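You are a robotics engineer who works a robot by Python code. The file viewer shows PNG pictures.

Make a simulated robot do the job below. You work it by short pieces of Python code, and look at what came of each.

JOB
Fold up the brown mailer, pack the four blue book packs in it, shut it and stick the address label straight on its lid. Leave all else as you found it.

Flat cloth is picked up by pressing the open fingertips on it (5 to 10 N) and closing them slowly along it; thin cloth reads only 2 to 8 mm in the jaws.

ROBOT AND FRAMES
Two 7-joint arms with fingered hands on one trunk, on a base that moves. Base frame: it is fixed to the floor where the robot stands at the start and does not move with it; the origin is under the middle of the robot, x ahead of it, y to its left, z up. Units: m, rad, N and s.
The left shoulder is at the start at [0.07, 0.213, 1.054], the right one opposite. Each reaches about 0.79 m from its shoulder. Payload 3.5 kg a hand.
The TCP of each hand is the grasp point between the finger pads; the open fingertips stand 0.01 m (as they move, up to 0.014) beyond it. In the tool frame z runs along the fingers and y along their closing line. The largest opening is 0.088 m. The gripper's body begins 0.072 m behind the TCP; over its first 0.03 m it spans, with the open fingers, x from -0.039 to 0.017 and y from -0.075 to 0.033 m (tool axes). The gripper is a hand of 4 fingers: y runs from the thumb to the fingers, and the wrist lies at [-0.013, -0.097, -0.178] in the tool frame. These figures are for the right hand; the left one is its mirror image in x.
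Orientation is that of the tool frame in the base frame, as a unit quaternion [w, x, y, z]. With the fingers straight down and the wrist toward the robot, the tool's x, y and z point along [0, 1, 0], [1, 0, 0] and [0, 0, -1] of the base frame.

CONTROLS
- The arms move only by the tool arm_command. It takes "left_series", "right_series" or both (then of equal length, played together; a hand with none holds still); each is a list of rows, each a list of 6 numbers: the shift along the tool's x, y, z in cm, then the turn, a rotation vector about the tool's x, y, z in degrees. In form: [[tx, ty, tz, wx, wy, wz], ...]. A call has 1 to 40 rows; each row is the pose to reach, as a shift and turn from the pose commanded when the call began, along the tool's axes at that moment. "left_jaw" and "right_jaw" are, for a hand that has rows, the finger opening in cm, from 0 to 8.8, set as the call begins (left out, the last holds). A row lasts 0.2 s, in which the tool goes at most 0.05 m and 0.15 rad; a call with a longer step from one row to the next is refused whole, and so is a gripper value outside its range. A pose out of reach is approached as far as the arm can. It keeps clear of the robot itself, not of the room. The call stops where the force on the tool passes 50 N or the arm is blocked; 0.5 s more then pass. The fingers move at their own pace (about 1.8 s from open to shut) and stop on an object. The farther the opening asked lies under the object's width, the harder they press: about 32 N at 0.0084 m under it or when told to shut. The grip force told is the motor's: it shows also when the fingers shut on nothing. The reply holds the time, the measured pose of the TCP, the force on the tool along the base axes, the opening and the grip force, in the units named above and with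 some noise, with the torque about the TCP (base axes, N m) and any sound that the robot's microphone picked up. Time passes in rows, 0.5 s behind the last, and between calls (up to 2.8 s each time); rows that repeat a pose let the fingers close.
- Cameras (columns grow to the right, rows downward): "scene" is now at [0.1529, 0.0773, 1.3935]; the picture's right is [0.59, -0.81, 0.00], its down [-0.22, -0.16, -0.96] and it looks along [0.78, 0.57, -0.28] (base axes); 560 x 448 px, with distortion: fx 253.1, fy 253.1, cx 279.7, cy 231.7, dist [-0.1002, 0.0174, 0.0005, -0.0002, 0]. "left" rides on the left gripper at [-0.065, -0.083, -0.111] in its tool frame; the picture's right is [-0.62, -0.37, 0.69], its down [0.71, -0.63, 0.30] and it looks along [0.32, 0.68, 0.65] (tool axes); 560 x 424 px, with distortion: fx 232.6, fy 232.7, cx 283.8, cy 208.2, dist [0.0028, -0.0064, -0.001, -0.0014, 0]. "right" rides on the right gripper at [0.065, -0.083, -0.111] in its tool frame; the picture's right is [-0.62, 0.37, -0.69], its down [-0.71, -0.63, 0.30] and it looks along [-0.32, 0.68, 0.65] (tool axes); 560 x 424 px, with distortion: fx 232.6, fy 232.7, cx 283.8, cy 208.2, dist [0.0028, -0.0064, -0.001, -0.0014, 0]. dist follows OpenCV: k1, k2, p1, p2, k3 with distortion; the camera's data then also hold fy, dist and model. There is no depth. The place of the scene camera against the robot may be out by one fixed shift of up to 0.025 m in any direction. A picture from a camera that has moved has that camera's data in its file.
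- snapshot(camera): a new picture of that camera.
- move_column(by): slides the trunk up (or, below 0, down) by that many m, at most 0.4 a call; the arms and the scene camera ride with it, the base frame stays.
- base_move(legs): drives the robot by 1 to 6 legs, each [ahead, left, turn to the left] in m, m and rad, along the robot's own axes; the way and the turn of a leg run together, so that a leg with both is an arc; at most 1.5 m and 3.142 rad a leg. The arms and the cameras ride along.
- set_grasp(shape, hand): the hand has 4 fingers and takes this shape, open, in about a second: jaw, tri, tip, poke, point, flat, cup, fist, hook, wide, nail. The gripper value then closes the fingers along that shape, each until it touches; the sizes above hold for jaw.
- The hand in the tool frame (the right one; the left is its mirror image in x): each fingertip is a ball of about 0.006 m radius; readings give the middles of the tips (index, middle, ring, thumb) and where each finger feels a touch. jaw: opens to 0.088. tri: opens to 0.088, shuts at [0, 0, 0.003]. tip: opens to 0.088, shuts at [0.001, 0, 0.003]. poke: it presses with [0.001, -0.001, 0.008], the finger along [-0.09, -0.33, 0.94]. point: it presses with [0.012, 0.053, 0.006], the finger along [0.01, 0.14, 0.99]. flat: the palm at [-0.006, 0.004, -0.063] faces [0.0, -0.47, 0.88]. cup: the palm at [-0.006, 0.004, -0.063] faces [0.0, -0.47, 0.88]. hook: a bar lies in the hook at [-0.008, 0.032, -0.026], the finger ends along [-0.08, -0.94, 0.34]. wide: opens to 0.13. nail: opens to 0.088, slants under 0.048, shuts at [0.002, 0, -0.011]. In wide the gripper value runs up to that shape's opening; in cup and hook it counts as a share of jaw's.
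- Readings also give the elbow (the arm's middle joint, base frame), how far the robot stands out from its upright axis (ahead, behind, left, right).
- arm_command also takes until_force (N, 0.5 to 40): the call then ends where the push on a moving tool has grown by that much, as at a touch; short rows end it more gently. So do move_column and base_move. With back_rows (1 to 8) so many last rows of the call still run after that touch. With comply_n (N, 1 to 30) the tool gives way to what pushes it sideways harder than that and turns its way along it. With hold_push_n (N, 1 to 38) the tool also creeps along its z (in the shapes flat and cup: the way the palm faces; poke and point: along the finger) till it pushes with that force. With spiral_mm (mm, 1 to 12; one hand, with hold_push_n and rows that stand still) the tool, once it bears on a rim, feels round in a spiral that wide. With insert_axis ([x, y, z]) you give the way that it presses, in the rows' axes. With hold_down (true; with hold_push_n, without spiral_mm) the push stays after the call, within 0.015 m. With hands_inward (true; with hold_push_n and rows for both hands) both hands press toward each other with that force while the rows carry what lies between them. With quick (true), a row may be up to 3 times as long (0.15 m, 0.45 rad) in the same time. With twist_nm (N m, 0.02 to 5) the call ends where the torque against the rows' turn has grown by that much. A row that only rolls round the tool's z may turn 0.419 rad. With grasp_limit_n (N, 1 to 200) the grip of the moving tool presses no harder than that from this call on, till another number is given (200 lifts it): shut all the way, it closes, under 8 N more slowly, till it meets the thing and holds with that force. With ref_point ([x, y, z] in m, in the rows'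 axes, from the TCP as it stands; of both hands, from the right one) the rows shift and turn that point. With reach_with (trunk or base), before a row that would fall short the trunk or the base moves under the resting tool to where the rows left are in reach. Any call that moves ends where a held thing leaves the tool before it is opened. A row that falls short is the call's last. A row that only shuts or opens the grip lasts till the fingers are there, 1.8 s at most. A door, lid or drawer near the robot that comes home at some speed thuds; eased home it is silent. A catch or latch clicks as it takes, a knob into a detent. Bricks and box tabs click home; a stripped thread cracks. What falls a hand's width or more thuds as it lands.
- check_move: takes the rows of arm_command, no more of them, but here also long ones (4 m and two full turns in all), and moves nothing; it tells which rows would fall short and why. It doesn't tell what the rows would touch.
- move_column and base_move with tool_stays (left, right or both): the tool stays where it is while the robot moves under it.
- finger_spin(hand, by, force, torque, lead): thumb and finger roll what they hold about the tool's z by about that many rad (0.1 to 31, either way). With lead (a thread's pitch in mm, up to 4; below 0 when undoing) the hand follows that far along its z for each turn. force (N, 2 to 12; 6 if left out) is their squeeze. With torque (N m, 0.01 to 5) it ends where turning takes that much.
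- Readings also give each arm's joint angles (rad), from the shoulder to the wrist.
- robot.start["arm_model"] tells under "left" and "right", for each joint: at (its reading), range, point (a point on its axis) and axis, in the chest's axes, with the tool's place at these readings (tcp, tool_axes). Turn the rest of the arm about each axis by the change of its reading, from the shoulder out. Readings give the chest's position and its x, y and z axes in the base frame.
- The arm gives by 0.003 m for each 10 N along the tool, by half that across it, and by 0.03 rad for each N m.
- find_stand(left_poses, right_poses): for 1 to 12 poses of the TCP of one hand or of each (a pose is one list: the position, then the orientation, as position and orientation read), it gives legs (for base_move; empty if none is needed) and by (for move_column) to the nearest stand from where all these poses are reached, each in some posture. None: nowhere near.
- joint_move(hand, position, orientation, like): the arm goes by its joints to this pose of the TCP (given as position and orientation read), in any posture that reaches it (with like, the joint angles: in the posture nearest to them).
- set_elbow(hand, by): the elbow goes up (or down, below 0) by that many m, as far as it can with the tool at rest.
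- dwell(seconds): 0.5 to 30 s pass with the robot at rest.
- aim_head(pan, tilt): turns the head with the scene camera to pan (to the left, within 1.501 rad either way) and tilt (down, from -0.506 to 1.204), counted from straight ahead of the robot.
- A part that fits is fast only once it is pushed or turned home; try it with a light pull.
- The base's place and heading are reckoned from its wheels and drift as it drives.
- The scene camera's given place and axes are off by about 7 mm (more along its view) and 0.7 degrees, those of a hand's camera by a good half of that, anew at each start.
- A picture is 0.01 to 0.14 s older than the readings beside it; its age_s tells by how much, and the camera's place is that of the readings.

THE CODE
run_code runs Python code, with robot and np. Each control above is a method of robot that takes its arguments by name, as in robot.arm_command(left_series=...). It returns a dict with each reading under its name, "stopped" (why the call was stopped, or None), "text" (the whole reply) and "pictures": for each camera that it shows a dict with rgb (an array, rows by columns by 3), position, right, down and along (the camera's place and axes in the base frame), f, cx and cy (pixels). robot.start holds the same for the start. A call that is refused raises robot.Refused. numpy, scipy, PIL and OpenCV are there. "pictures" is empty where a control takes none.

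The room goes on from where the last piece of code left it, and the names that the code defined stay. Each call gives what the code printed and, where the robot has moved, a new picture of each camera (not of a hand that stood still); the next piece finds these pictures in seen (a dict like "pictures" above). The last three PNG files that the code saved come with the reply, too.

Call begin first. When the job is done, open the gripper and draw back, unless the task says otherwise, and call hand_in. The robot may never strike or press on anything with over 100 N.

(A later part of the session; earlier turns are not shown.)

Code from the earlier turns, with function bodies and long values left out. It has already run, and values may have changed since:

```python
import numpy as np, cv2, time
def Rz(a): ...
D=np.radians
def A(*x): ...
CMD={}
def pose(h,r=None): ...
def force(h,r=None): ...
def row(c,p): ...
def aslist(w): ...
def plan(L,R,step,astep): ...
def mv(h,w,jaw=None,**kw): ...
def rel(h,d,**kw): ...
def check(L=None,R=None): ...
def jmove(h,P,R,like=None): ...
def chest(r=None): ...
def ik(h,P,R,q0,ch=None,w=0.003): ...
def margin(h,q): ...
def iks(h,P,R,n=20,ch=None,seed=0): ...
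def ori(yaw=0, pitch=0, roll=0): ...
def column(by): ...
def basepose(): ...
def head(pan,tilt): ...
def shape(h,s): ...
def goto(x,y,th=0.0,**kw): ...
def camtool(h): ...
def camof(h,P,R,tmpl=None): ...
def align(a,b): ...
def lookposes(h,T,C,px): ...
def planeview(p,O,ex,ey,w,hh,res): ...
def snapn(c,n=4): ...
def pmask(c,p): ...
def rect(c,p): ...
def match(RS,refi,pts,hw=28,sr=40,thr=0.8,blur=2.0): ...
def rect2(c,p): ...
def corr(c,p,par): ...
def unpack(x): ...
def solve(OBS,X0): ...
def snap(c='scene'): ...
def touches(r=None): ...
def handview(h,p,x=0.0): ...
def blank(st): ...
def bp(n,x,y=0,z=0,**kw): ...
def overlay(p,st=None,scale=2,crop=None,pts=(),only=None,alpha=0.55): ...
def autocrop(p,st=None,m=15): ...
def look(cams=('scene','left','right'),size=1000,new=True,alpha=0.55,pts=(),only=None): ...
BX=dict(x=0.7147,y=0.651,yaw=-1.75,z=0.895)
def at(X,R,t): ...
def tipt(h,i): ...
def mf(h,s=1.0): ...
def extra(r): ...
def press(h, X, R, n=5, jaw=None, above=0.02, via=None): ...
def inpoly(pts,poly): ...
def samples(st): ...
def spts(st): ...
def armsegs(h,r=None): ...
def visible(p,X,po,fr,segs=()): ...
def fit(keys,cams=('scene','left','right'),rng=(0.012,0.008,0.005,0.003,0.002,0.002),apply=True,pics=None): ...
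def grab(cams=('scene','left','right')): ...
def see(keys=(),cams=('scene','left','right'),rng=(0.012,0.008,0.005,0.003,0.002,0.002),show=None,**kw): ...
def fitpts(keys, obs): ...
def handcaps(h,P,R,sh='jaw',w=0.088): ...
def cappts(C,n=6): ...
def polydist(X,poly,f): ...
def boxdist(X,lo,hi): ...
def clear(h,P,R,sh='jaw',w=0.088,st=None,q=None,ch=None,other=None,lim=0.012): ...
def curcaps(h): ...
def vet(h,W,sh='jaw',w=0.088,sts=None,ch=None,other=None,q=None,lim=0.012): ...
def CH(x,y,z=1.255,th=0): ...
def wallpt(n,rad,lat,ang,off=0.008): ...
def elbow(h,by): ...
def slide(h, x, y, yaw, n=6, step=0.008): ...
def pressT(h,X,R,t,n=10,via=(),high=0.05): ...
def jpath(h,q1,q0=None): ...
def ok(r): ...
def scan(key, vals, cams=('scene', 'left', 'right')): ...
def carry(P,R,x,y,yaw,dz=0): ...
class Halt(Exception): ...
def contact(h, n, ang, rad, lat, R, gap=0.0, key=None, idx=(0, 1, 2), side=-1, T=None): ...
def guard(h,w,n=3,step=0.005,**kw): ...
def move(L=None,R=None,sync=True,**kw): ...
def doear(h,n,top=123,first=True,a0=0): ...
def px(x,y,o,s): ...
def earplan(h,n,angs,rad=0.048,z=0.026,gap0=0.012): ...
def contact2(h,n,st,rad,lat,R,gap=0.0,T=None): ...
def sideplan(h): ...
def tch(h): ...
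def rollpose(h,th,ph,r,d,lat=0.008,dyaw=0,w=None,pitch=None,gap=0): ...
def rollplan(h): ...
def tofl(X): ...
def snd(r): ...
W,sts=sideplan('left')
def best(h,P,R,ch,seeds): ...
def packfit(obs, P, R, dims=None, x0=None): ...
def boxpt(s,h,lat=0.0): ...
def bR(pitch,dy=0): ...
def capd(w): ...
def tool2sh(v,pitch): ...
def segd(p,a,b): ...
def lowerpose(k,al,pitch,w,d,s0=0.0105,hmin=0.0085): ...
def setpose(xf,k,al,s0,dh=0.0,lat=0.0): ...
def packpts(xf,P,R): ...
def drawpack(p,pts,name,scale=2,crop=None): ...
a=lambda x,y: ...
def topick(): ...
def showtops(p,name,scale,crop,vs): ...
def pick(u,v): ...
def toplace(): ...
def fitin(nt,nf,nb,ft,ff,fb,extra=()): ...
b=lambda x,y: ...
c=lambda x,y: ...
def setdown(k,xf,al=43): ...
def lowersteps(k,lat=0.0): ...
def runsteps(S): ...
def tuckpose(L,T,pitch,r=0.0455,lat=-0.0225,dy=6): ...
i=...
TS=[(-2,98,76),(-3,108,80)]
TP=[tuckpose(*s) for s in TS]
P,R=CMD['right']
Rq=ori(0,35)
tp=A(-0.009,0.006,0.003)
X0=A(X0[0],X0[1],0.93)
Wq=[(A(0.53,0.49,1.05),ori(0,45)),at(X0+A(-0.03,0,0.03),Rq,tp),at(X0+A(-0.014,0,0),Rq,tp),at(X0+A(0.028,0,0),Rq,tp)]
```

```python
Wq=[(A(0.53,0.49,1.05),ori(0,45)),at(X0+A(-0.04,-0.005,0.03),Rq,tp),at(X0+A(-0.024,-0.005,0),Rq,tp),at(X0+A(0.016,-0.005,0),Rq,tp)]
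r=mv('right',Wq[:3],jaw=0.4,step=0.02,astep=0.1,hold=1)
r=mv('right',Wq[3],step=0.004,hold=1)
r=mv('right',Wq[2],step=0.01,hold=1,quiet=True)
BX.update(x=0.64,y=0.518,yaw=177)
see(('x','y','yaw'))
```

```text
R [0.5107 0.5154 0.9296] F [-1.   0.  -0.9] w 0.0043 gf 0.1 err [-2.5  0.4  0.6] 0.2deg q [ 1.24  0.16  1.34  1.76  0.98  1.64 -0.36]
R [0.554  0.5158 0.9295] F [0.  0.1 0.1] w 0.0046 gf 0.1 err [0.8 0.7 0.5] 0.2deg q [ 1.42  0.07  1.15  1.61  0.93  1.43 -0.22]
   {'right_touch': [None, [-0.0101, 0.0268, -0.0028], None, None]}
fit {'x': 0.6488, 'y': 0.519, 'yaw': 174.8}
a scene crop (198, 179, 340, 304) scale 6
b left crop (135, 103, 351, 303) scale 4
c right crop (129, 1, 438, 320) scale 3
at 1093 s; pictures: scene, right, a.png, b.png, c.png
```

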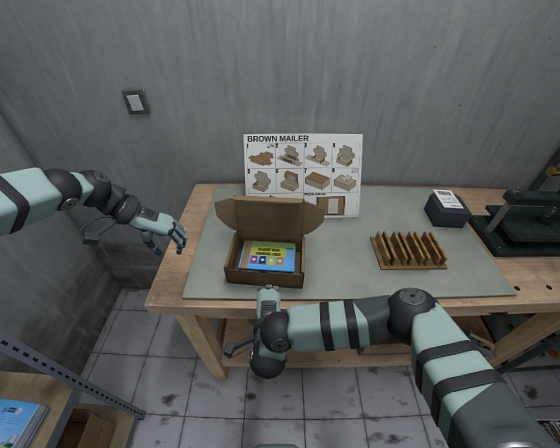

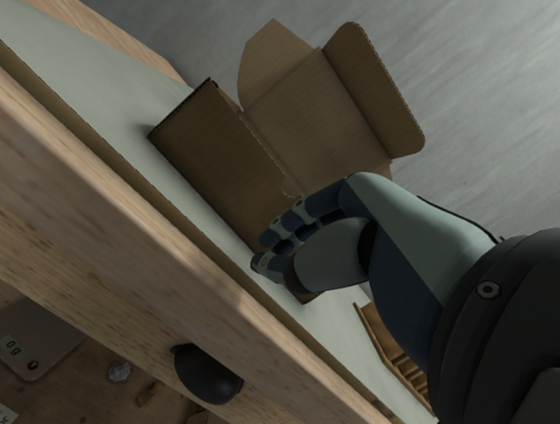

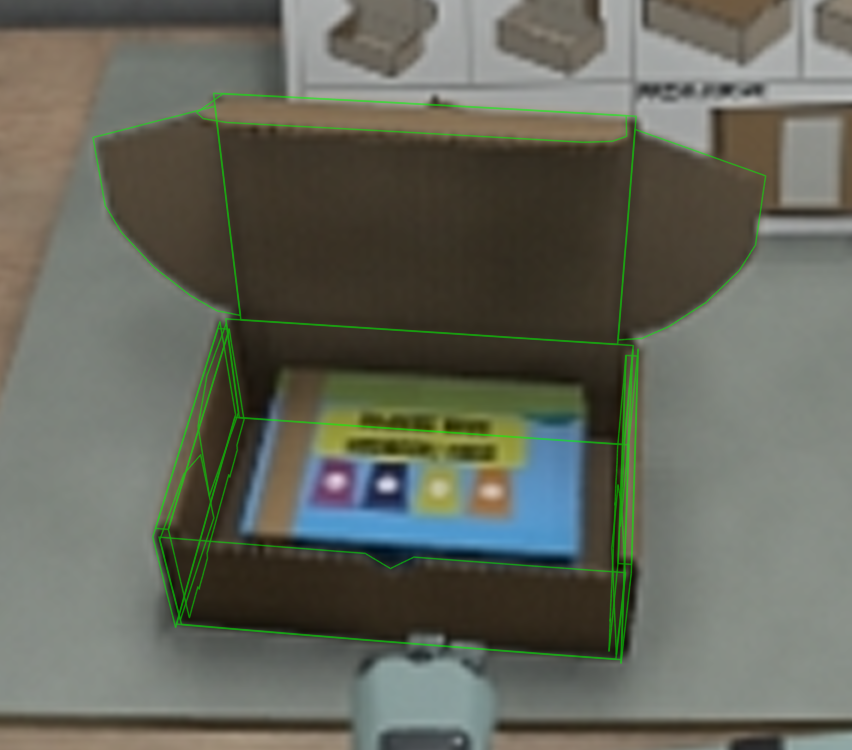

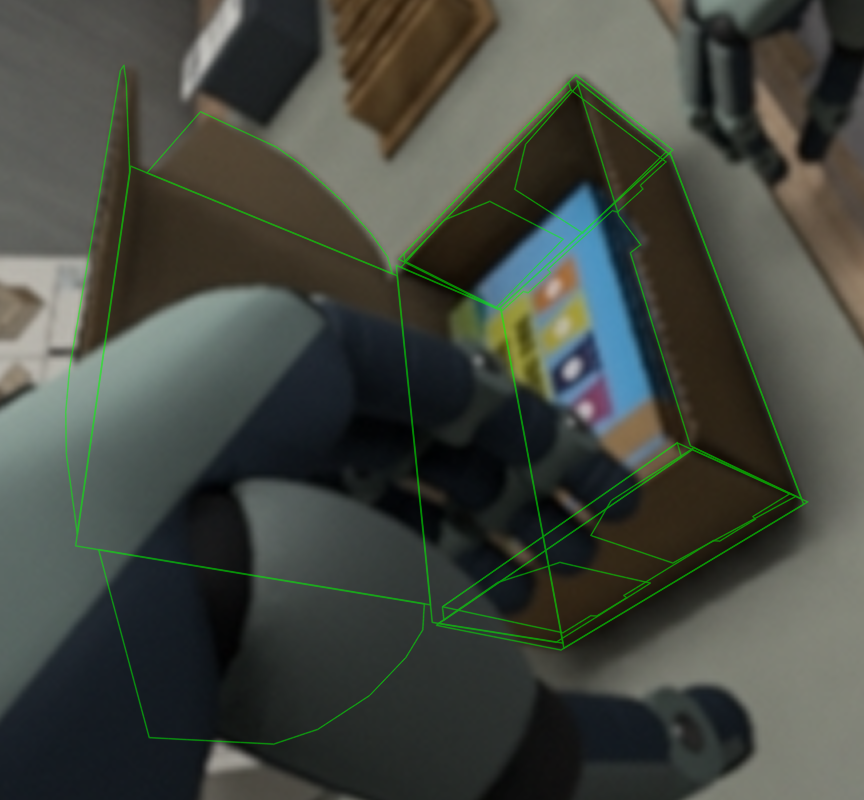

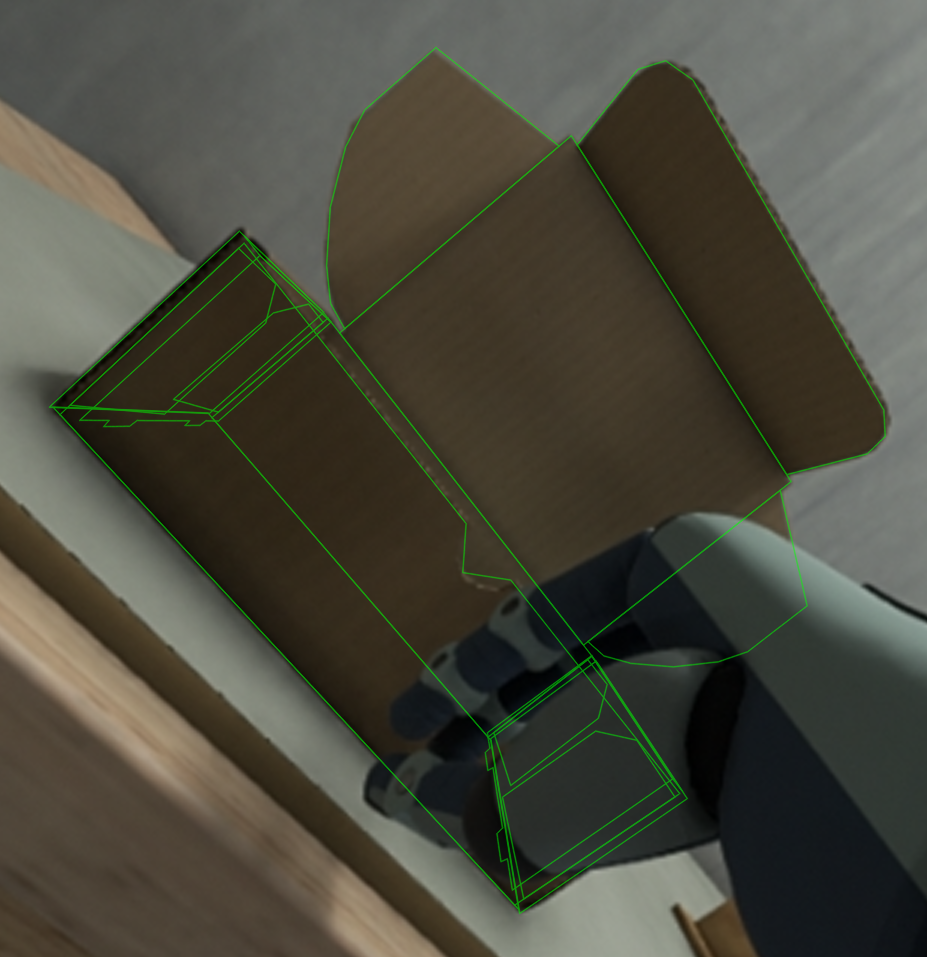

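```python
def wingR(h,g,tau):
    sg=1 if h=='right' else -1; Rb=Rz(D(BX['yaw']))
    d=Rb@A(np.sin(D(g)),sg*np.cos(D(g)),0); n=Rb@A(np.cos(D(g)),-sg*np.sin(D(g)),0)
    z=-d*np.cos(D(tau))-A(0,0,np.sin(D(tau))); y=-n
    return np.column_stack([np.cross(y,z),y,z])
def wingpose(h,W,L,g,tau=10,dep=0.047,al=0.092,back=0.0):
    k='Wa' if h=='right' else 'Wb'; sg=1 if h=='right' else -1
    X=bp(k,dep,sg*al,0,**{k:W,'L':L}); R=wingR(h,g,tau)
    return at(X,R,A(0,-0.001,0.003+back))
WS=[(0,0,12),(20,0,24),(45,0,42),(70,0,58),(98,0,72),(98,22,72),(98,45,72)]
print(np.round(wingR('right',12,10),2))
for bx,cz in ((0.0,1.25),(0.06,1.25),(0.12,1.25),(0.06,1.15),(0.12,1.15),(0.06,1.05)):
    ch=CH(bx,0.52,cz,0)
    for h in ('right','left'):
        P,R=wingpose(h,0,0,12,back=0.04)
        s=iks(h,P,R,n=6,ch=ch)
        if not s: print(bx,cz,h,'none'); continue
        s=[x for x in s if x[1][1]<1.5 and x[1][0]>0.3] or s
        q=s[0][1]; out=[]; q0=q.copy()
        for w in WS:
            q,e=ik(h,*wingpose(h,*w),q,ch=ch); out.append('%s%.2f'%('' if e<1e-3 else 'NO',margin(h,q)))
        print(bx,cz,h,out,np.round(q0,1),np.round(q,1))
```

```text
[[ 0.05  0.96  0.29]
 [ 0.17 -0.3   0.94]
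 [ 0.98 -0.   -0.17]]
0.0 1.25 right ['0.81', '0.90', '0.93', '0.72', '0.43', '0.34', '0.29'] [ 1.6  0.6  0.7  1.  -0.7 -0.1  0.3] [ 1.4  0.3  1.   1.6 -0.4  1.7  0.2]
0.0 1.25 left ['0.33', '0.82', '0.80', '0.88', '0.59', '0.34', '0.15'] [ 1.3  0.4  1.7  0.3  0.  -0.9 -0.4] [ 1.1  0.3  1.1  1.4 -1.3  1.3 -0.8]
0.06 1.25 right ['1.03', '0.84', '0.67', '0.05', '0.02', '0.02', '0.02'] [ 1.2  1.   1.5  1.5 -0.2 -0.1 -0.3] [ 0.3 -0.   2.2  1.6 -1.4  0.4 -1.9]
0.06 1.25 left ['0.85', '0.83', '0.81', '0.68', '0.02', '0.02', '0.02'] [ 1.2  0.8  1.7  1.1 -0.  -0.5 -0.4] [ 0.5  0.3  1.9  1.7 -1.4  0.7 -1.6]
0.12 1.25 right ['0.79', '0.59', '0.45', '0.02', '0.02', '0.02', '0.02'] [ 1.   1.2  1.7  1.7 -0.2 -0.  -0.4] [ 0.1 -0.1  2.2  1.9 -1.4  0.2 -2.1]
0.12 1.25 left ['0.77', '0.76', '0.56', '0.37', '0.02', '0.02', '0.02'] [ 1.   1.   1.8  1.4 -0.  -0.4 -0.4] [ 0.2  0.2  2.   1.9 -1.4  0.5 -1.9]
0.06 1.15 right ['0.94', '0.70', '0.50', '0.50', '0.18', '0.09', '0.03'] [ 1.9  0.9  0.7  1.6 -0.4 -0.   0.1] [ 1.5  0.4  1.2  2.  -0.1  2.   0.2]
0.06 1.15 left ['0.86', '0.97', '0.67', '0.56', '0.44', '0.35', '0.29'] [ 1.8  0.7  0.7  1.2 -0.6 -0.3  0.3] [1.5 0.6 1.2 2.  0.1 1.7 0.4]
0.12 1.15 right ['0.66', '0.45', '0.27', '0.28', 'NO0.02', 'NO0.02', 'NO0.02'] [ 2.2  1.   0.4  1.9 -0.5  0.1  0.1] [1.5 0.5 1.2 2.2 0.  2.  0.3]
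0.12 1.15 left ['0.83', '0.68', '0.41', '0.32', '0.25', '0.16', '0.10'] [ 2.   0.8  0.5  1.5 -0.6 -0.2  0.2] [ 1.7  0.5  0.9  2.2 -0.2  1.9  0.3]
0.06 1.05 right ['0.85', '0.67', '0.49', '0.11', '0.02', '0.02', 'NO0.02'] [ 2.2  1.   0.8  1.6 -0.1 -0.1  0.2] [ 2.4 -0.4  0.7  2.   1.4  0.4  2.6]
0.06 1.05 left ['0.92', '0.77', '0.63', '0.56', '0.07', '0.02', '0.02'] [ 2.1  0.7  0.7  1.2 -0.5 -0.4  0.4] [ 2.4 -0.2  0.7  2.1  1.4  0.7  2.4]
at 1093 s; pictures: none, as the robot has not moved
```

```python
r=move(R=[(A(0.50,0.47,1.0),ori(15,40)),(A(0.52,0.33,1.06),ori(45,35))],rj=3.0,step=0.03,astep=0.1,hold=1)
shape('right','tri'); shape('left','tri')
r=move(L=(A(0.52,0.72,1.08),ori(-55,30)),lj=3.0,R=CMD['right'],rj=3.0,step=0.03,hold=1)
goto(0.015,0.565,D(-4))
see(('x','y','yaw','L','T'))
WS=[(0,0,12),(20,0,23),(45,0,38),(70,0,52),(97,0,64),(97,22,64),(97,45,64)]
def wingpose(h,W,L,g,tau=10,dep=0.050,al=0.092,back=0.0):
    k='Wa' if h=='right' else 'Wb'; sg=1 if h=='right' else -1
    X=bp(k,dep,sg*al,0,**{k:W,'L':L}); R=wingR(h,g,tau)
    return at(X,R,A(0,-0.001,0.003+back))
WR=[wingpose('right',0,0,12,back=0.05)]+[wingpose('right',*w) for w in WS]
WL=[wingpose('left',0,0,12,back=0.05)]+[wingpose('left',*w) for w in WS]
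sts=[{}]+[{'Wa':w[0],'Wb':w[0],'L':w[1]} for w in WS]
vet('right',WR,'jaw',w=0.002,sts=sts,lim=0.012); vet('left',WL,'jaw',w=0.002,sts=sts,lim=0.012)
print(check(L=WL,R=WR)['text'])
```

```text
STOPPED: stopped in row 5 (right hand): the arm was blocked (arm near the robot's body); the commanded pose is now the measured one
R [0.504  0.4621 1.0018] F [ 0.  -1.8  0.1] w 0.0292 gf 0.1 err [0. 0. 0.] 0.0deg q [ 1.89 -0.04  0.7   2.13  1.32  1.43  0.68]
   {'stops so far': 1}
STOPPED: stopped in row 5 (right hand): the arm was blocked (arm near the robot's body); the commanded pose is now the measured one
L [0.5517 0.7381 1.0765] F [-0.9  0.7 -0.6] w 0.0337 gf 0.1 err [ 0.6  0.9 -3.4] 0.0deg q [ 2.24  0.66  0.48  1.38  0.23 -0.95 -1.78]
R [0.504  0.4621 1.0018] F [ 0.  -1.8  0.1] w 0.0292 gf 0.1 err [0. 0. 0.] 0.0deg q [ 1.89 -0.04  0.7   2.13  1.32  1.43  0.68]
   {'stops so far': 1}
Traceback (most recent call last):
  File "code141", line 1, in <module>
    r=move(R=[(A(0.50,0.47,1.0),ori(15,40)),(A(0.52,0.33,1.06),ori(45,35))],rj=3.0,step=0.03,astep=0.1,hold=1)
  File "code66", line 4, in move
    r=_move2(L=L,R=R,**kw)
  File "code48", line 7, in move
    rep(r); raise Halt(str(r['stopped'])+str([v for k,v in r.items() if 'out of reach' in k]))
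            ^^^^^^^^^^^^^^^^^^^^^^^^^^^^^^^^^^^^^^^^^^^^^^^^^^^^^^^^^^^^^^^^^^^^^^^^^^^^^^^^^^
Halt: stopped in row 5 (right hand): the arm was blocked (arm near the robot's body); the commanded pose is now the measured one[]
at 1096 s; pictures: scene, right
```

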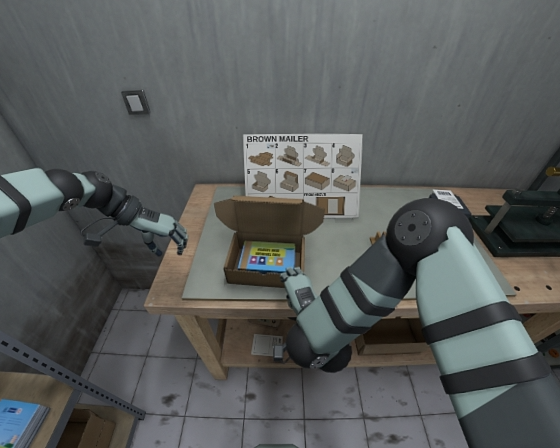

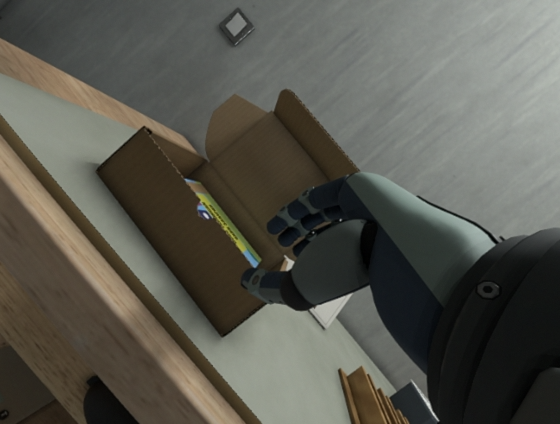

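```python
elbow('right',-0.15)
r=move(R=[(A(0.53,0.40,1.05),ori(28,35)),(A(0.55,0.32,1.07),ori(50,30))],step=0.025,astep=0.08,hold=1)
```

```text
R [0.5029 0.464  1.0019] F [-0.  -0.3 -0.2] w 0.0292 gf 0.0 err [-1.1  1.9  0.1] 0.4deg q [ 1.86 -0.05  0.72  2.11  1.45  1.44  0.8 ]
   {'right hand out of reach, approached as far as the arm can': 'row 1', 'stops so far': 1}
elbow [0.3611 0.3134 1.306 ] [0.598, 0.265, 0.459, 0.273]
R [0.547  0.3205 1.0699] F [ 0.  -0.1 -0.3] w 0.0292 gf 0.0 err [-3.   0.5 -0.1] 0.7deg q [ 2.24  0.25 -0.37  1.81 -1.23  0.14 -1.06]
   {'stops so far': 1}
at 1102 s; pictures: scene, right
```

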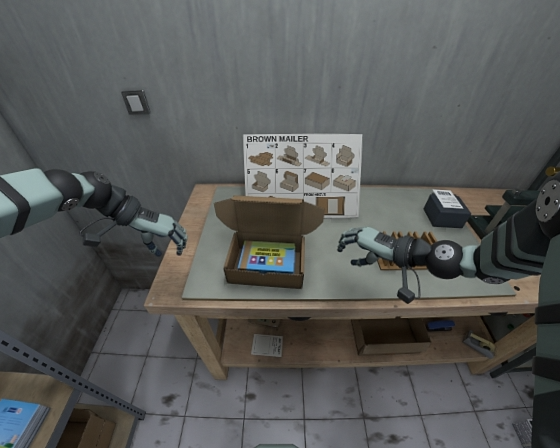

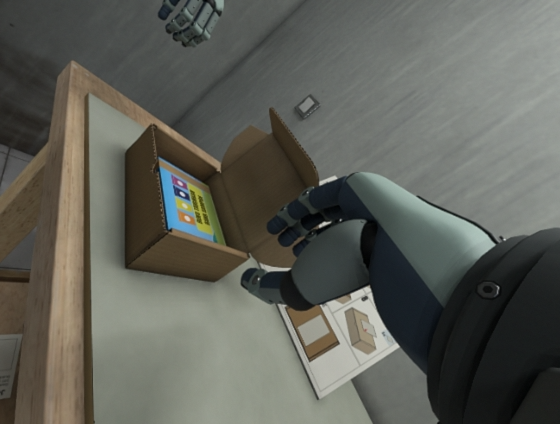

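```python
elbow('right',-0.18)
shape('right','tri'); shape('left','tri')
r=move(L=(A(0.54,0.72,1.08),ori(-62,22)),lj=3.0,R=CMD['right'],rj=3.0,step=0.03,hold=1)
goto(0.015,0.565,D(-4))
see(('x','y','yaw','L','T'))
WS=[(0,0,12),(20,0,23),(45,0,38),(70,0,52),(97,0,64),(97,22,64),(97,45,64)]
def wingpose(h,W,L,g,tau=10,dep=0.050,al=0.092,back=0.0):
    k='Wa' if h=='right' else 'Wb'; sg=1 if h=='right' else -1
    X=bp(k,dep,sg*al,0,**{k:W,'L':L}); R=wingR(h,g,tau)
    return at(X,R,A(0,-0.001,0.003+back))
WR=[wingpose('right',0,0,12,back=0.05)]+[wingpose('right',*w) for w in WS]
WL=[wingpose('left',0,0,12,back=0.05)]+[wingpose('left',*w) for w in WS]
sts=[{}]+[{'Wa':w[0],'Wb':w[0],'L':w[1]} for w in WS]
vet('right',WR,'jaw',w=0.002,sts=sts,lim=0.012); vet('left',WL,'jaw',w=0.002,sts=sts,lim=0.012)
print(pose('right')[0],pose('left')[0])
print(check(L=WL,R=WR)['text'])
```

```text
R [0.5468 0.3217 1.0707] F [ 0.6 -0.2 -0.4] w 0.0292 gf 0.0 err [-0.2  1.2  0.8] 0.3deg q [ 1.76  1.18  1.16  1.91  0.15 -0.14 -1.64]
   {'stops so far': 1}
elbow [0.2106 0.0176 1.258 ] [0.599, 0.265, 0.457, 0.546]
L [0.5399 0.7212 1.0759] F [ 0.2 -0.1  0.1] w 0.0298 gf 0.0 err [-0.1  1.2 -4.1] 0.4deg q [ 2.2   1.04  0.61  1.68  0.06 -0.59 -1.62]
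R [0.5472 0.3221 1.0706] F [-0.2  0.8 -0.6] w 0.0294 gf 0.0 err [0.2 1.6 0.7] 0.4deg q [ 1.76  1.18  1.16  1.9   0.15 -0.14 -1.64]
   {'stops so far': 1}
L [0.5704 0.7567 1.077 ] F [ 0.3 -0.1  0. ] w 0.0301 gf 0.1 err [0. 0. 0.] 0.0deg q [ 2.21  1.04  0.61  1.69  0.06 -0.59 -1.62]
R [0.5496 0.3572 1.0705] F [-0.8 -0.2  0.5] w 0.0298 gf 0.1 err [0. 0. 0.] 0.0deg q [ 1.76  1.18  1.16  1.9   0.15 -0.14 -1.64]
   {'stops so far': 1}
base [ 0.0179  0.5636 -0.0681] [0.579, 0.265, 0.535, 0.544]
fit {'x': 0.6486, 'y': 0.5146, 'yaw': 175.6, 'L': 0.4, 'T': 68.0}
a scene crop (204, 184, 349, 305) scale 6
b left crop (212, 91, 416, 278) scale 5
c right crop (96, 92, 349, 312) scale 4
0 [0.702 0.311 1.067] ok [ 1.2  0.8  1.8  1.   0.1 -0.4 -0.4] m0.77 {}
1 [0.716 0.358 1.058] ok [ 1.2  0.7  1.8  1.   0.  -0.4 -0.4] m0.77 {'thT|Wa': -1, 'midT|Wa': 1, 'rngT|Wa': 1, 'idxT|Wa': 1, 'idx1|Wa': 5, 'th1|Wa': 11}
2 [0.699 0.363 1.059] ok [ 1.1  0.8  1.8  1.4 -0.1  0.  -0.4] m0.75 {'thT|Wa': -1, 'midT|Wa': 1, 'idxT|Wa': 1, 'rngT|Wa': 2, 'idx1|Wa': 7, 'th1|Wa': 9}
3 [0.681 0.376 1.06 ] ok [ 1.   0.8  1.8  1.6 -0.2  0.5 -0.5] m0.75 {'thT|Wa': -1, 'idxT|Wa': 1, 'midT|Wa': 2, 'rngT|Wa': 3, 'th1|Wa': 7, 'idx1|Wa': 8}
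4 [0.67  0.395 1.061] ok [ 1.   0.7  1.7  1.7 -0.6  0.9 -0.7] m0.83 {'thT|Wa': -2, 'idxT|Wa': 0, 'midT|Wa': 1, 'rngT|Wa': 3, 'th1|Wa': 5, 'idx1|Wa': 10}
5 [0.669 0.419 1.061] ok [ 1.1  0.4  1.5  1.6 -1.1  1.2 -1. ] m0.37 {'thT|Wa': -3, 'idxT|Wa': -1, 'midT|Wa': 0, 'rngT|Wa': 3, 'th1|Wa': 3, 'idx1|Wa': 10}
6 [0.636 0.422 1.038] ok [ 1.   0.4  1.4  1.6 -1.4  1.1 -1.2] m0.07 {'thT|Wa': -2, 'idxT|Wa': -1, 'midT|Wa': 1, 'th1|Wa': 1, 'rngT|Wa': 4, 'idx1|Wa': 10}
7 [0.614 0.423 1.003] ok [ 0.8  0.4  1.5  1.6 -1.4  1.  -1.3] m0.02 {'th1|Wa': -2, 'thT|Wa': -2, 'idxT|Wa': -1, 'midT|Wa': 1, 'rngT|Wa': 6, 'rngT|Ia': 7}
0 [0.733 0.707 1.067] ok [ 1.3  0.7  1.5  1.  -0.2 -0.5 -0.2] m0.96 {}
1 [0.739 0.659 1.058] ok [ 1.3  0.6  1.5  1.  -0.2 -0.4 -0.2] m0.94 {'thT|Wb': -1, 'midT|Wb': 1, 'rngT|Wb': 1, 'idxT|Wb': 1, 'idx1|Wb': 5, 'th1|Wb': 11}
2 [0.722 0.657 1.059] ok [ 1.2  0.8  1.5  1.3 -0.2  0.  -0.3] m1.06 {'thT|Wb': -1, 'midT|Wb': 1, 'idxT|Wb': 1, 'rngT|Wb': 2, 'idx1|Wb': 7, 'th1|Wb': 9}
3 [0.702 0.647 1.06 ] ok [ 1.2  0.8  1.5  1.6 -0.3  0.5 -0.3] m0.93 {'thT|Wb': -1, 'idxT|Wb': 1, 'midT|Wb': 2, 'rngT|Wb': 3, 'th1|Wb': 7, 'idx1|Wb': 8}
4 [0.688 0.629 1.061] ok [ 1.2  0.7  1.5  1.7 -0.6  0.9 -0.5] m0.85 {'thT|Wb': -2, 'idxT|Wb': 0, 'midT|Wb': 1, 'rngT|Wb': 3, 'th1|Wb': 5, 'idx1|Wb': 10}
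5 [0.683 0.606 1.061] ok [ 1.3  0.4  1.2  1.6 -0.9  1.3 -0.5] m0.60 {'thT|Wb': -3, 'idxT|Wb': -1, 'midT|Wb': 0, 'rngT|Wb': 3, 'th1|Wb': 3, 'idx1|Wb': 10}
6 [0.651 0.608 1.038] ok [ 1.4  0.4  0.9  1.6 -1.1  1.4 -0.5] m0.35 {'thT|Wb': -2, 'idxT|Wb': -1, 'midT|Wb': 1, 'th1|Wb': 1, 'rngT|Wb': 4, 'idx1|Wb': 10}
7 [0.629 0.61  1.003] ok [ 1.4  0.3  0.6  1.6 -1.3  1.5 -0.4] m0.20 {'th1|Wb': -2, 'thT|Wb': -2, 'idxT|Wb': -1, 'midT|Wb': 1, 'rngT|Wb': 6, 'rngT|Ib': 7}
[0.5496 0.3572 1.0705] [0.5704 0.7567 1.077 ]
every row is in reach
left fingertips at the last pose, as now bent (base frame): [[0.317, 0.839, 1.009], [0.315, 0.839, 0.995], [0.262, 0.817, 0.99], [0.311, 0.796, 1.002]]
right fingertips at the last pose, as now bent (base frame): [[0.395, 0.631, 1.01], [0.394, 0.629, 0.996], [0.339, 0.61, 0.991], [0.363, 0.659, 1.003]]
every row is in reach
left fingertips at the last pose, as now bent (base frame): [[0.317, 0.839, 1.009], [0.315, 0.839, 0.995], [0.262, 0.817, 0.99], [0.311, 0.796, 1.002]]
right fingertips at the last pose, as now bent (base frame): [[0.395, 0.631, 1.01], [0.394, 0.629, 0.996], [0.339, 0.61, 0.991], [0.363, 0.659, 1.003]]
at 1111 s; pictures: scene, right, left, a.png, b.png, c.png
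```

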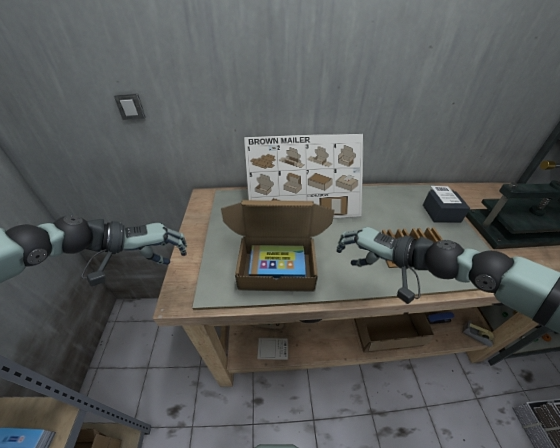

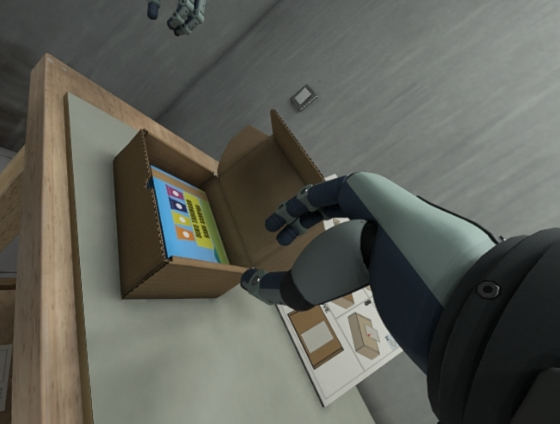

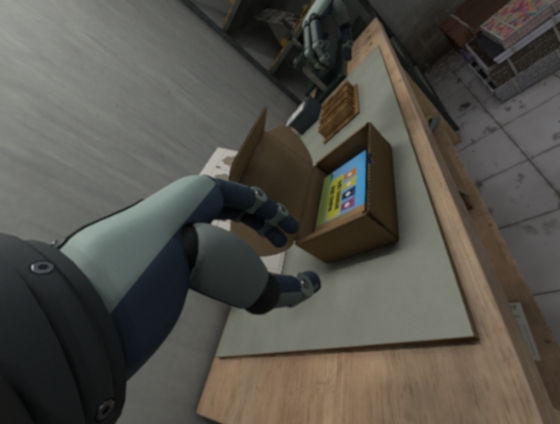

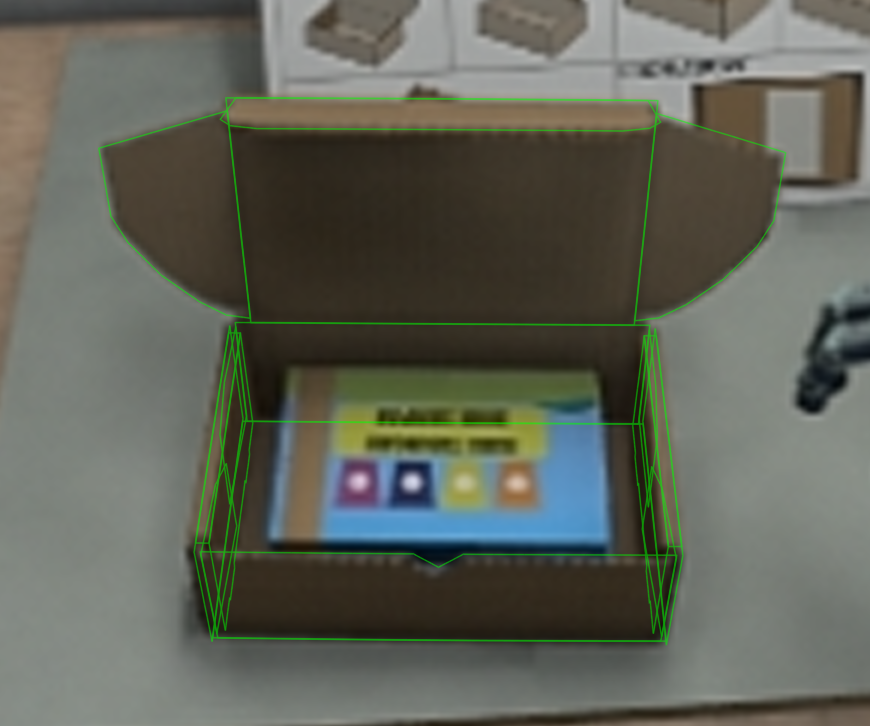

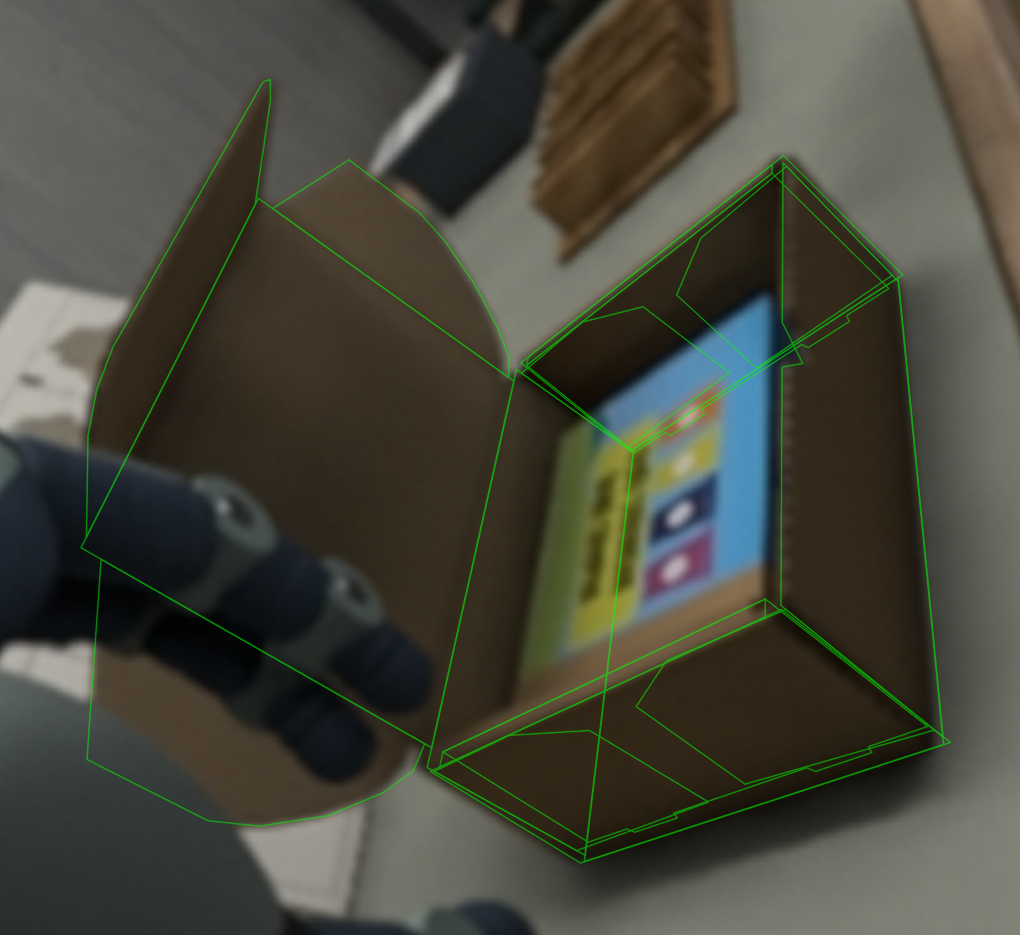

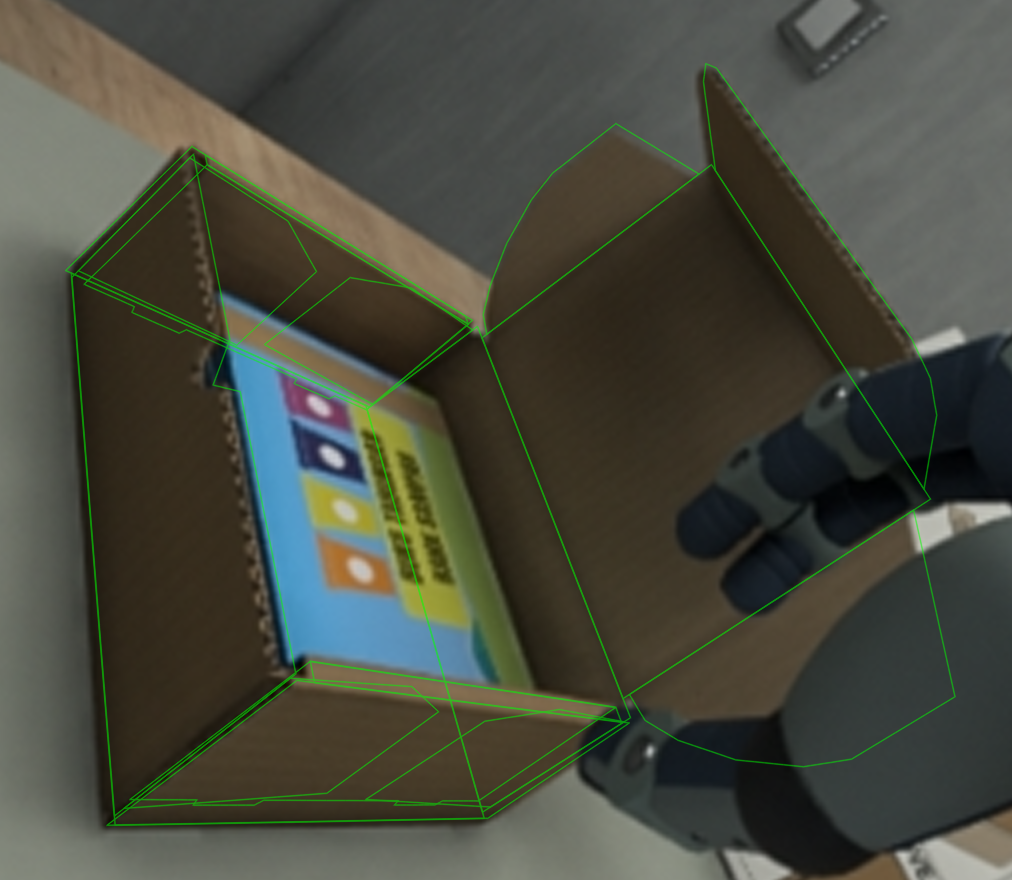

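```python
r=move(L=[(WL[0][0]+A(-0.06,0.035,0.005),WL[0][1]),WL[0]],R=[(WR[0][0]+A(-0.06,-0.02,0.005),WR[0][1]),WR[0]],step=0.025,astep=0.1,hold=2)
see(('x','y','yaw','L'))
```

```text
L [0.7328 0.7063 1.0678] F [-0.5  0.3 -0.7] w 0.0301 gf 0.0 err [-0.2 -1.   0.9] 0.3deg q [ 1.37  0.74  1.27  1.   -0.34 -0.41 -0.06]
R [0.7019 0.308  1.0662] F [-0.9 -0.6 -1.1] w 0.0298 gf 0.0 err [-0.3 -3.  -0.7] 0.3deg q [ 1.3   0.79  1.44  1.04 -0.22 -0.43 -0.17]
   {'stops so far': 1}
fit {'x': 0.6524, 'y': 0.5179, 'yaw': 174.8, 'L': 1.1}
a scene crop (203, 184, 347, 305) scale 6
b left crop (263, 225, 560, 424) scale 3
c right crop (0, 226, 289, 424) scale 3
at 1116 s; pictures: scene, right, left, a.png, b.png, c.png
```

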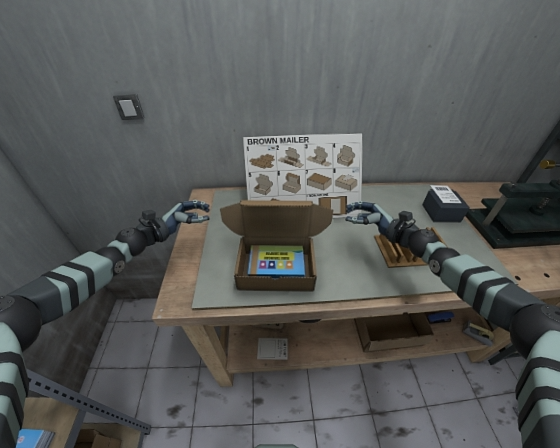

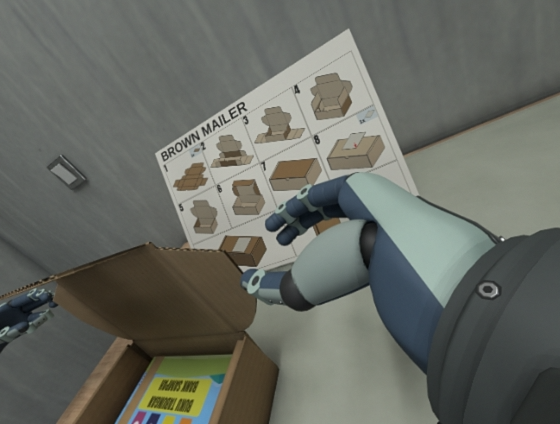

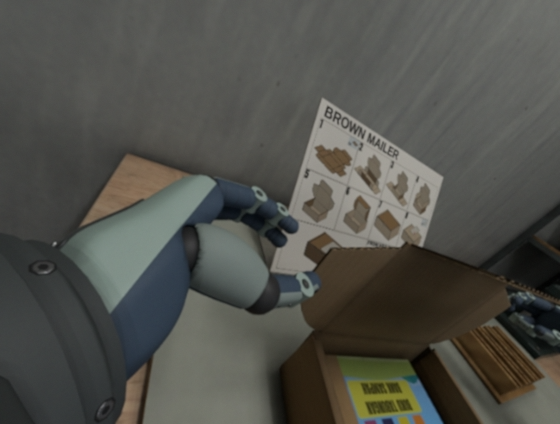

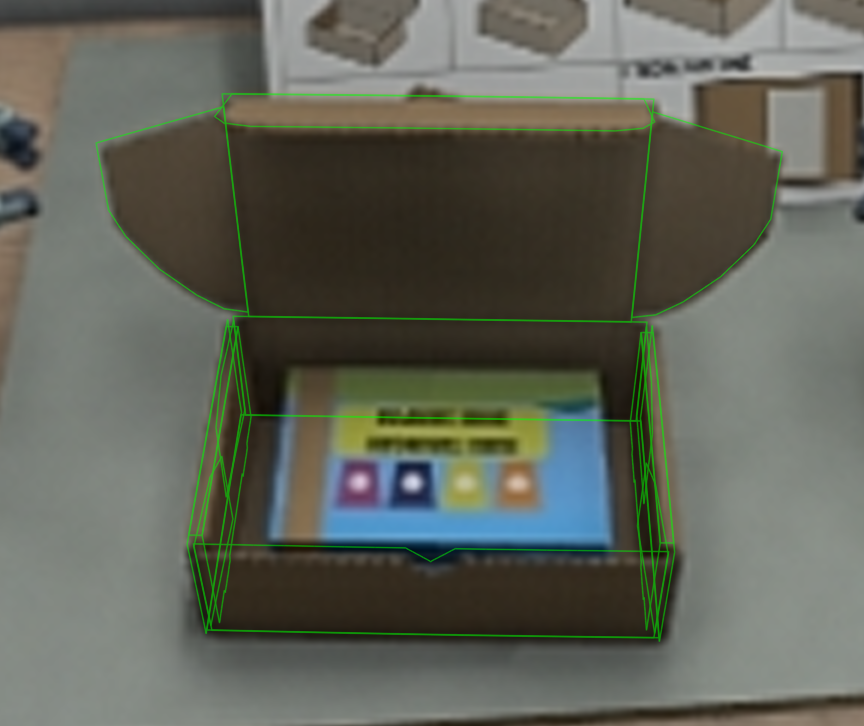

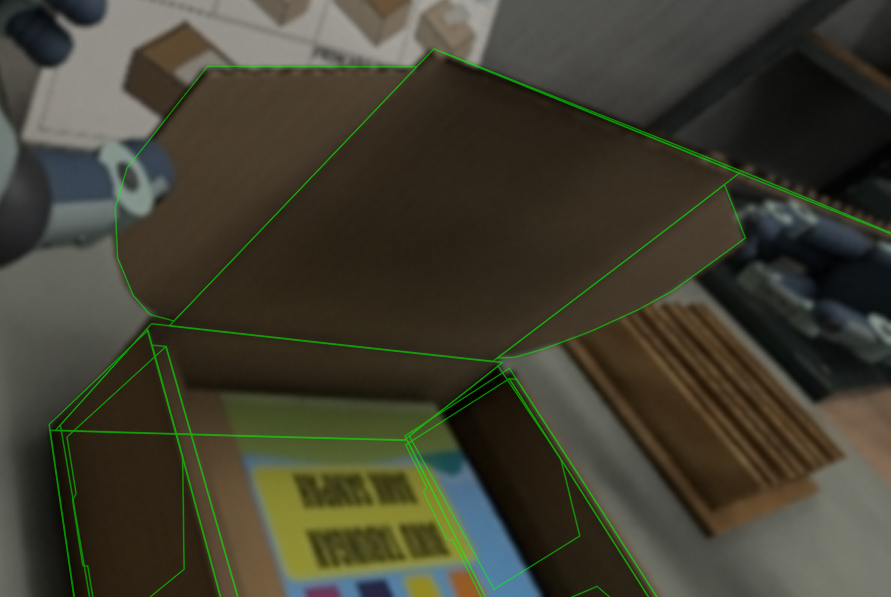

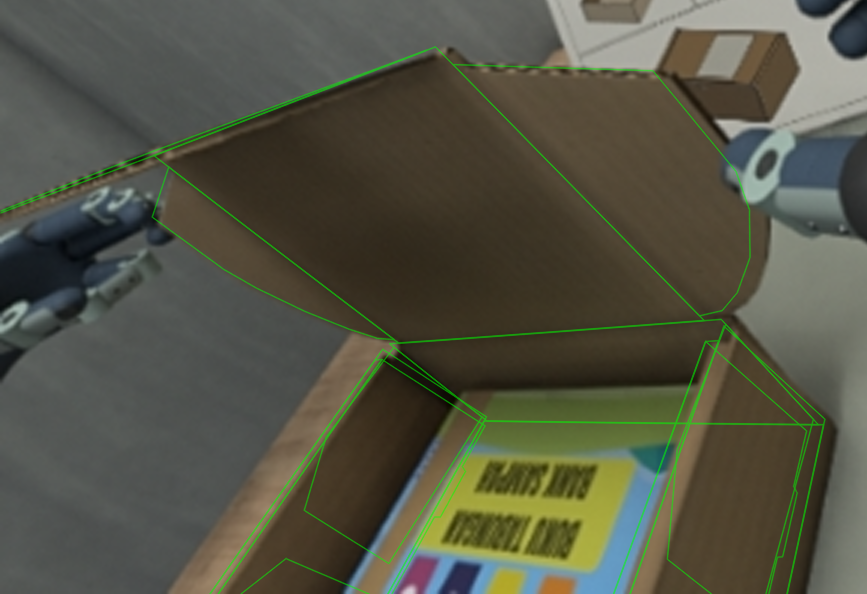

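```python
BX.update(x=0.6495,y=0.5158,yaw=175.4,L=0.5,T=68)
OFF={'left':A(0,0.002,0),'right':A(0,-0.0015,0)}
def wp(h,*a,**k):
    P,R=wingpose(h,*a,**k); return (P+OFF[h],R)
def both(*a,**k): return dict(L=wp('left',*a,**k),R=wp('right',*a,**k))
r=move(**both(0,0.5,12,dep=0.049),step=0.008,hold=2)
r=move(**both(0,0.5,12,dep=0.049),lj=0,rj=0,hold=5,grasp_limit_n=24,sync=False)
r=move(**both(15,1,21,dep=0.049),step=0.003,astep=0.03,hold=1,sync=False)
r=move(**both(35,1,32,dep=0.049),step=0.003,astep=0.03,hold=1,sync=False)
print(mf('right',0.5),np.round(force('left'),1))
BX.update(Wa=28,Wb=28,L=4)
see(('Wa','Wb','L'))
```

```text
L [0.7382 0.6601 1.057 ] F [-0.4  0.2  0.6] w 0.0301 gf 0.1 err [-1.7 -0.5 -1.2] 0.1deg q [ 1.34  0.65  1.31  0.98 -0.31 -0.35 -0.09]
R [0.7162 0.3593 1.0592] F [0.1 0.  0.4] w 0.0298 gf 0.0 err [0.3 0.5 1. ] 0.4deg q [ 1.27  0.7   1.5   1.04 -0.17 -0.35 -0.23]
   {'stops so far': 1}
L [0.7403 0.6604 1.059 ] F [-0.2 -0.6  0.4] w 0.0001 gf 24.0 err [ 0.4 -0.2  0.8] 0.2deg q [ 1.35  0.64  1.31  0.98 -0.31 -0.35 -0.09]
R [0.7155 0.3611 1.0593] F [0.8 1.9 0.5] w 0.0013 gf 23.8 err [-0.4  2.2  1.1] 0.6deg q [ 1.27  0.7   1.5   1.04 -0.17 -0.35 -0.23]
   {'left_touch': [[-0.0053, -0.0019, 0.0016], [0.0054, -0.0017, 0.0025], None, [-0.0001, -0.0054, 0.0039]], 'right_touch': [[0.0077, 0.0004, 0.0017], [-0.0078, 0.0013, 0.0019], None, [-0.0002, -0.0023, 0.0034]], 'stops so far': 1}
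L [0.7265 0.6608 1.0597] F [1.  1.9 0.7] w 0.0001 gf 23.6 err [0.7 0.7 0.8] 0.3deg q [ 1.37  0.75  1.29  1.27 -0.31 -0.03 -0.13]
R [0.7031 0.3629 1.0606] F [-1.  -1.6 -0.5] w 0.0 gf 24.0 err [1.  1.3 1.7] 0.6deg q [ 1.25  0.8   1.5   1.31 -0.2  -0.03 -0.25]
   {'left_touch': [[-0.0093, -0.0008, 0.0022], [0.008, 0.0002, 0.0036], None, [0.0006, -0.004, 0.0029]], 'right_touch': [[0.0082, 0.0004, 0.0015], [-0.0075, 0.0011, 0.0021], None, [-0.0001, -0.0015, 0.0018]], 'stops so far': 1}
L [0.7111 0.657  1.0614] F [ 0.6  6.  -0.9] w 0.0001 gf 23.8 err [1.7 2.9 1.8] 0.3deg q [ 1.36  0.8   1.28  1.51 -0.34  0.35 -0.18]
R [0.6876 0.3676 1.0612] F [ 0.3 -6.1 -0.2] w 0.0 gf 24.4 err [ 0.8 -2.5  1.6] 0.3deg q [ 1.22  0.84  1.5   1.54 -0.27  0.35 -0.29]
   {'left_touch': [[-0.0063, -0.0011, 0.0025], [0.0065, 0.0003, 0.0029], None, [-0.0004, -0.0039, 0.0013]], 'right_touch': [[0.0084, 0.0014, 0.0018], [-0.0078, 0.001, 0.0027], None, [-0.0002, -0.0021, 0.0019]], 'stops so far': 1}
[-0.7274 -5.8432 -0.32  ] [ 0.7  6.  -1.2]
fit {'Wa': 32.8, 'Wb': 31.1, 'L': 3.8}
a scene crop (204, 186, 347, 305) scale 6
b left crop (169, 212, 560, 424) scale 2
c right crop (0, 206, 378, 424) scale 2
at 1125 s; pictures: scene, right, left, a.png, b.png, c.png
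```

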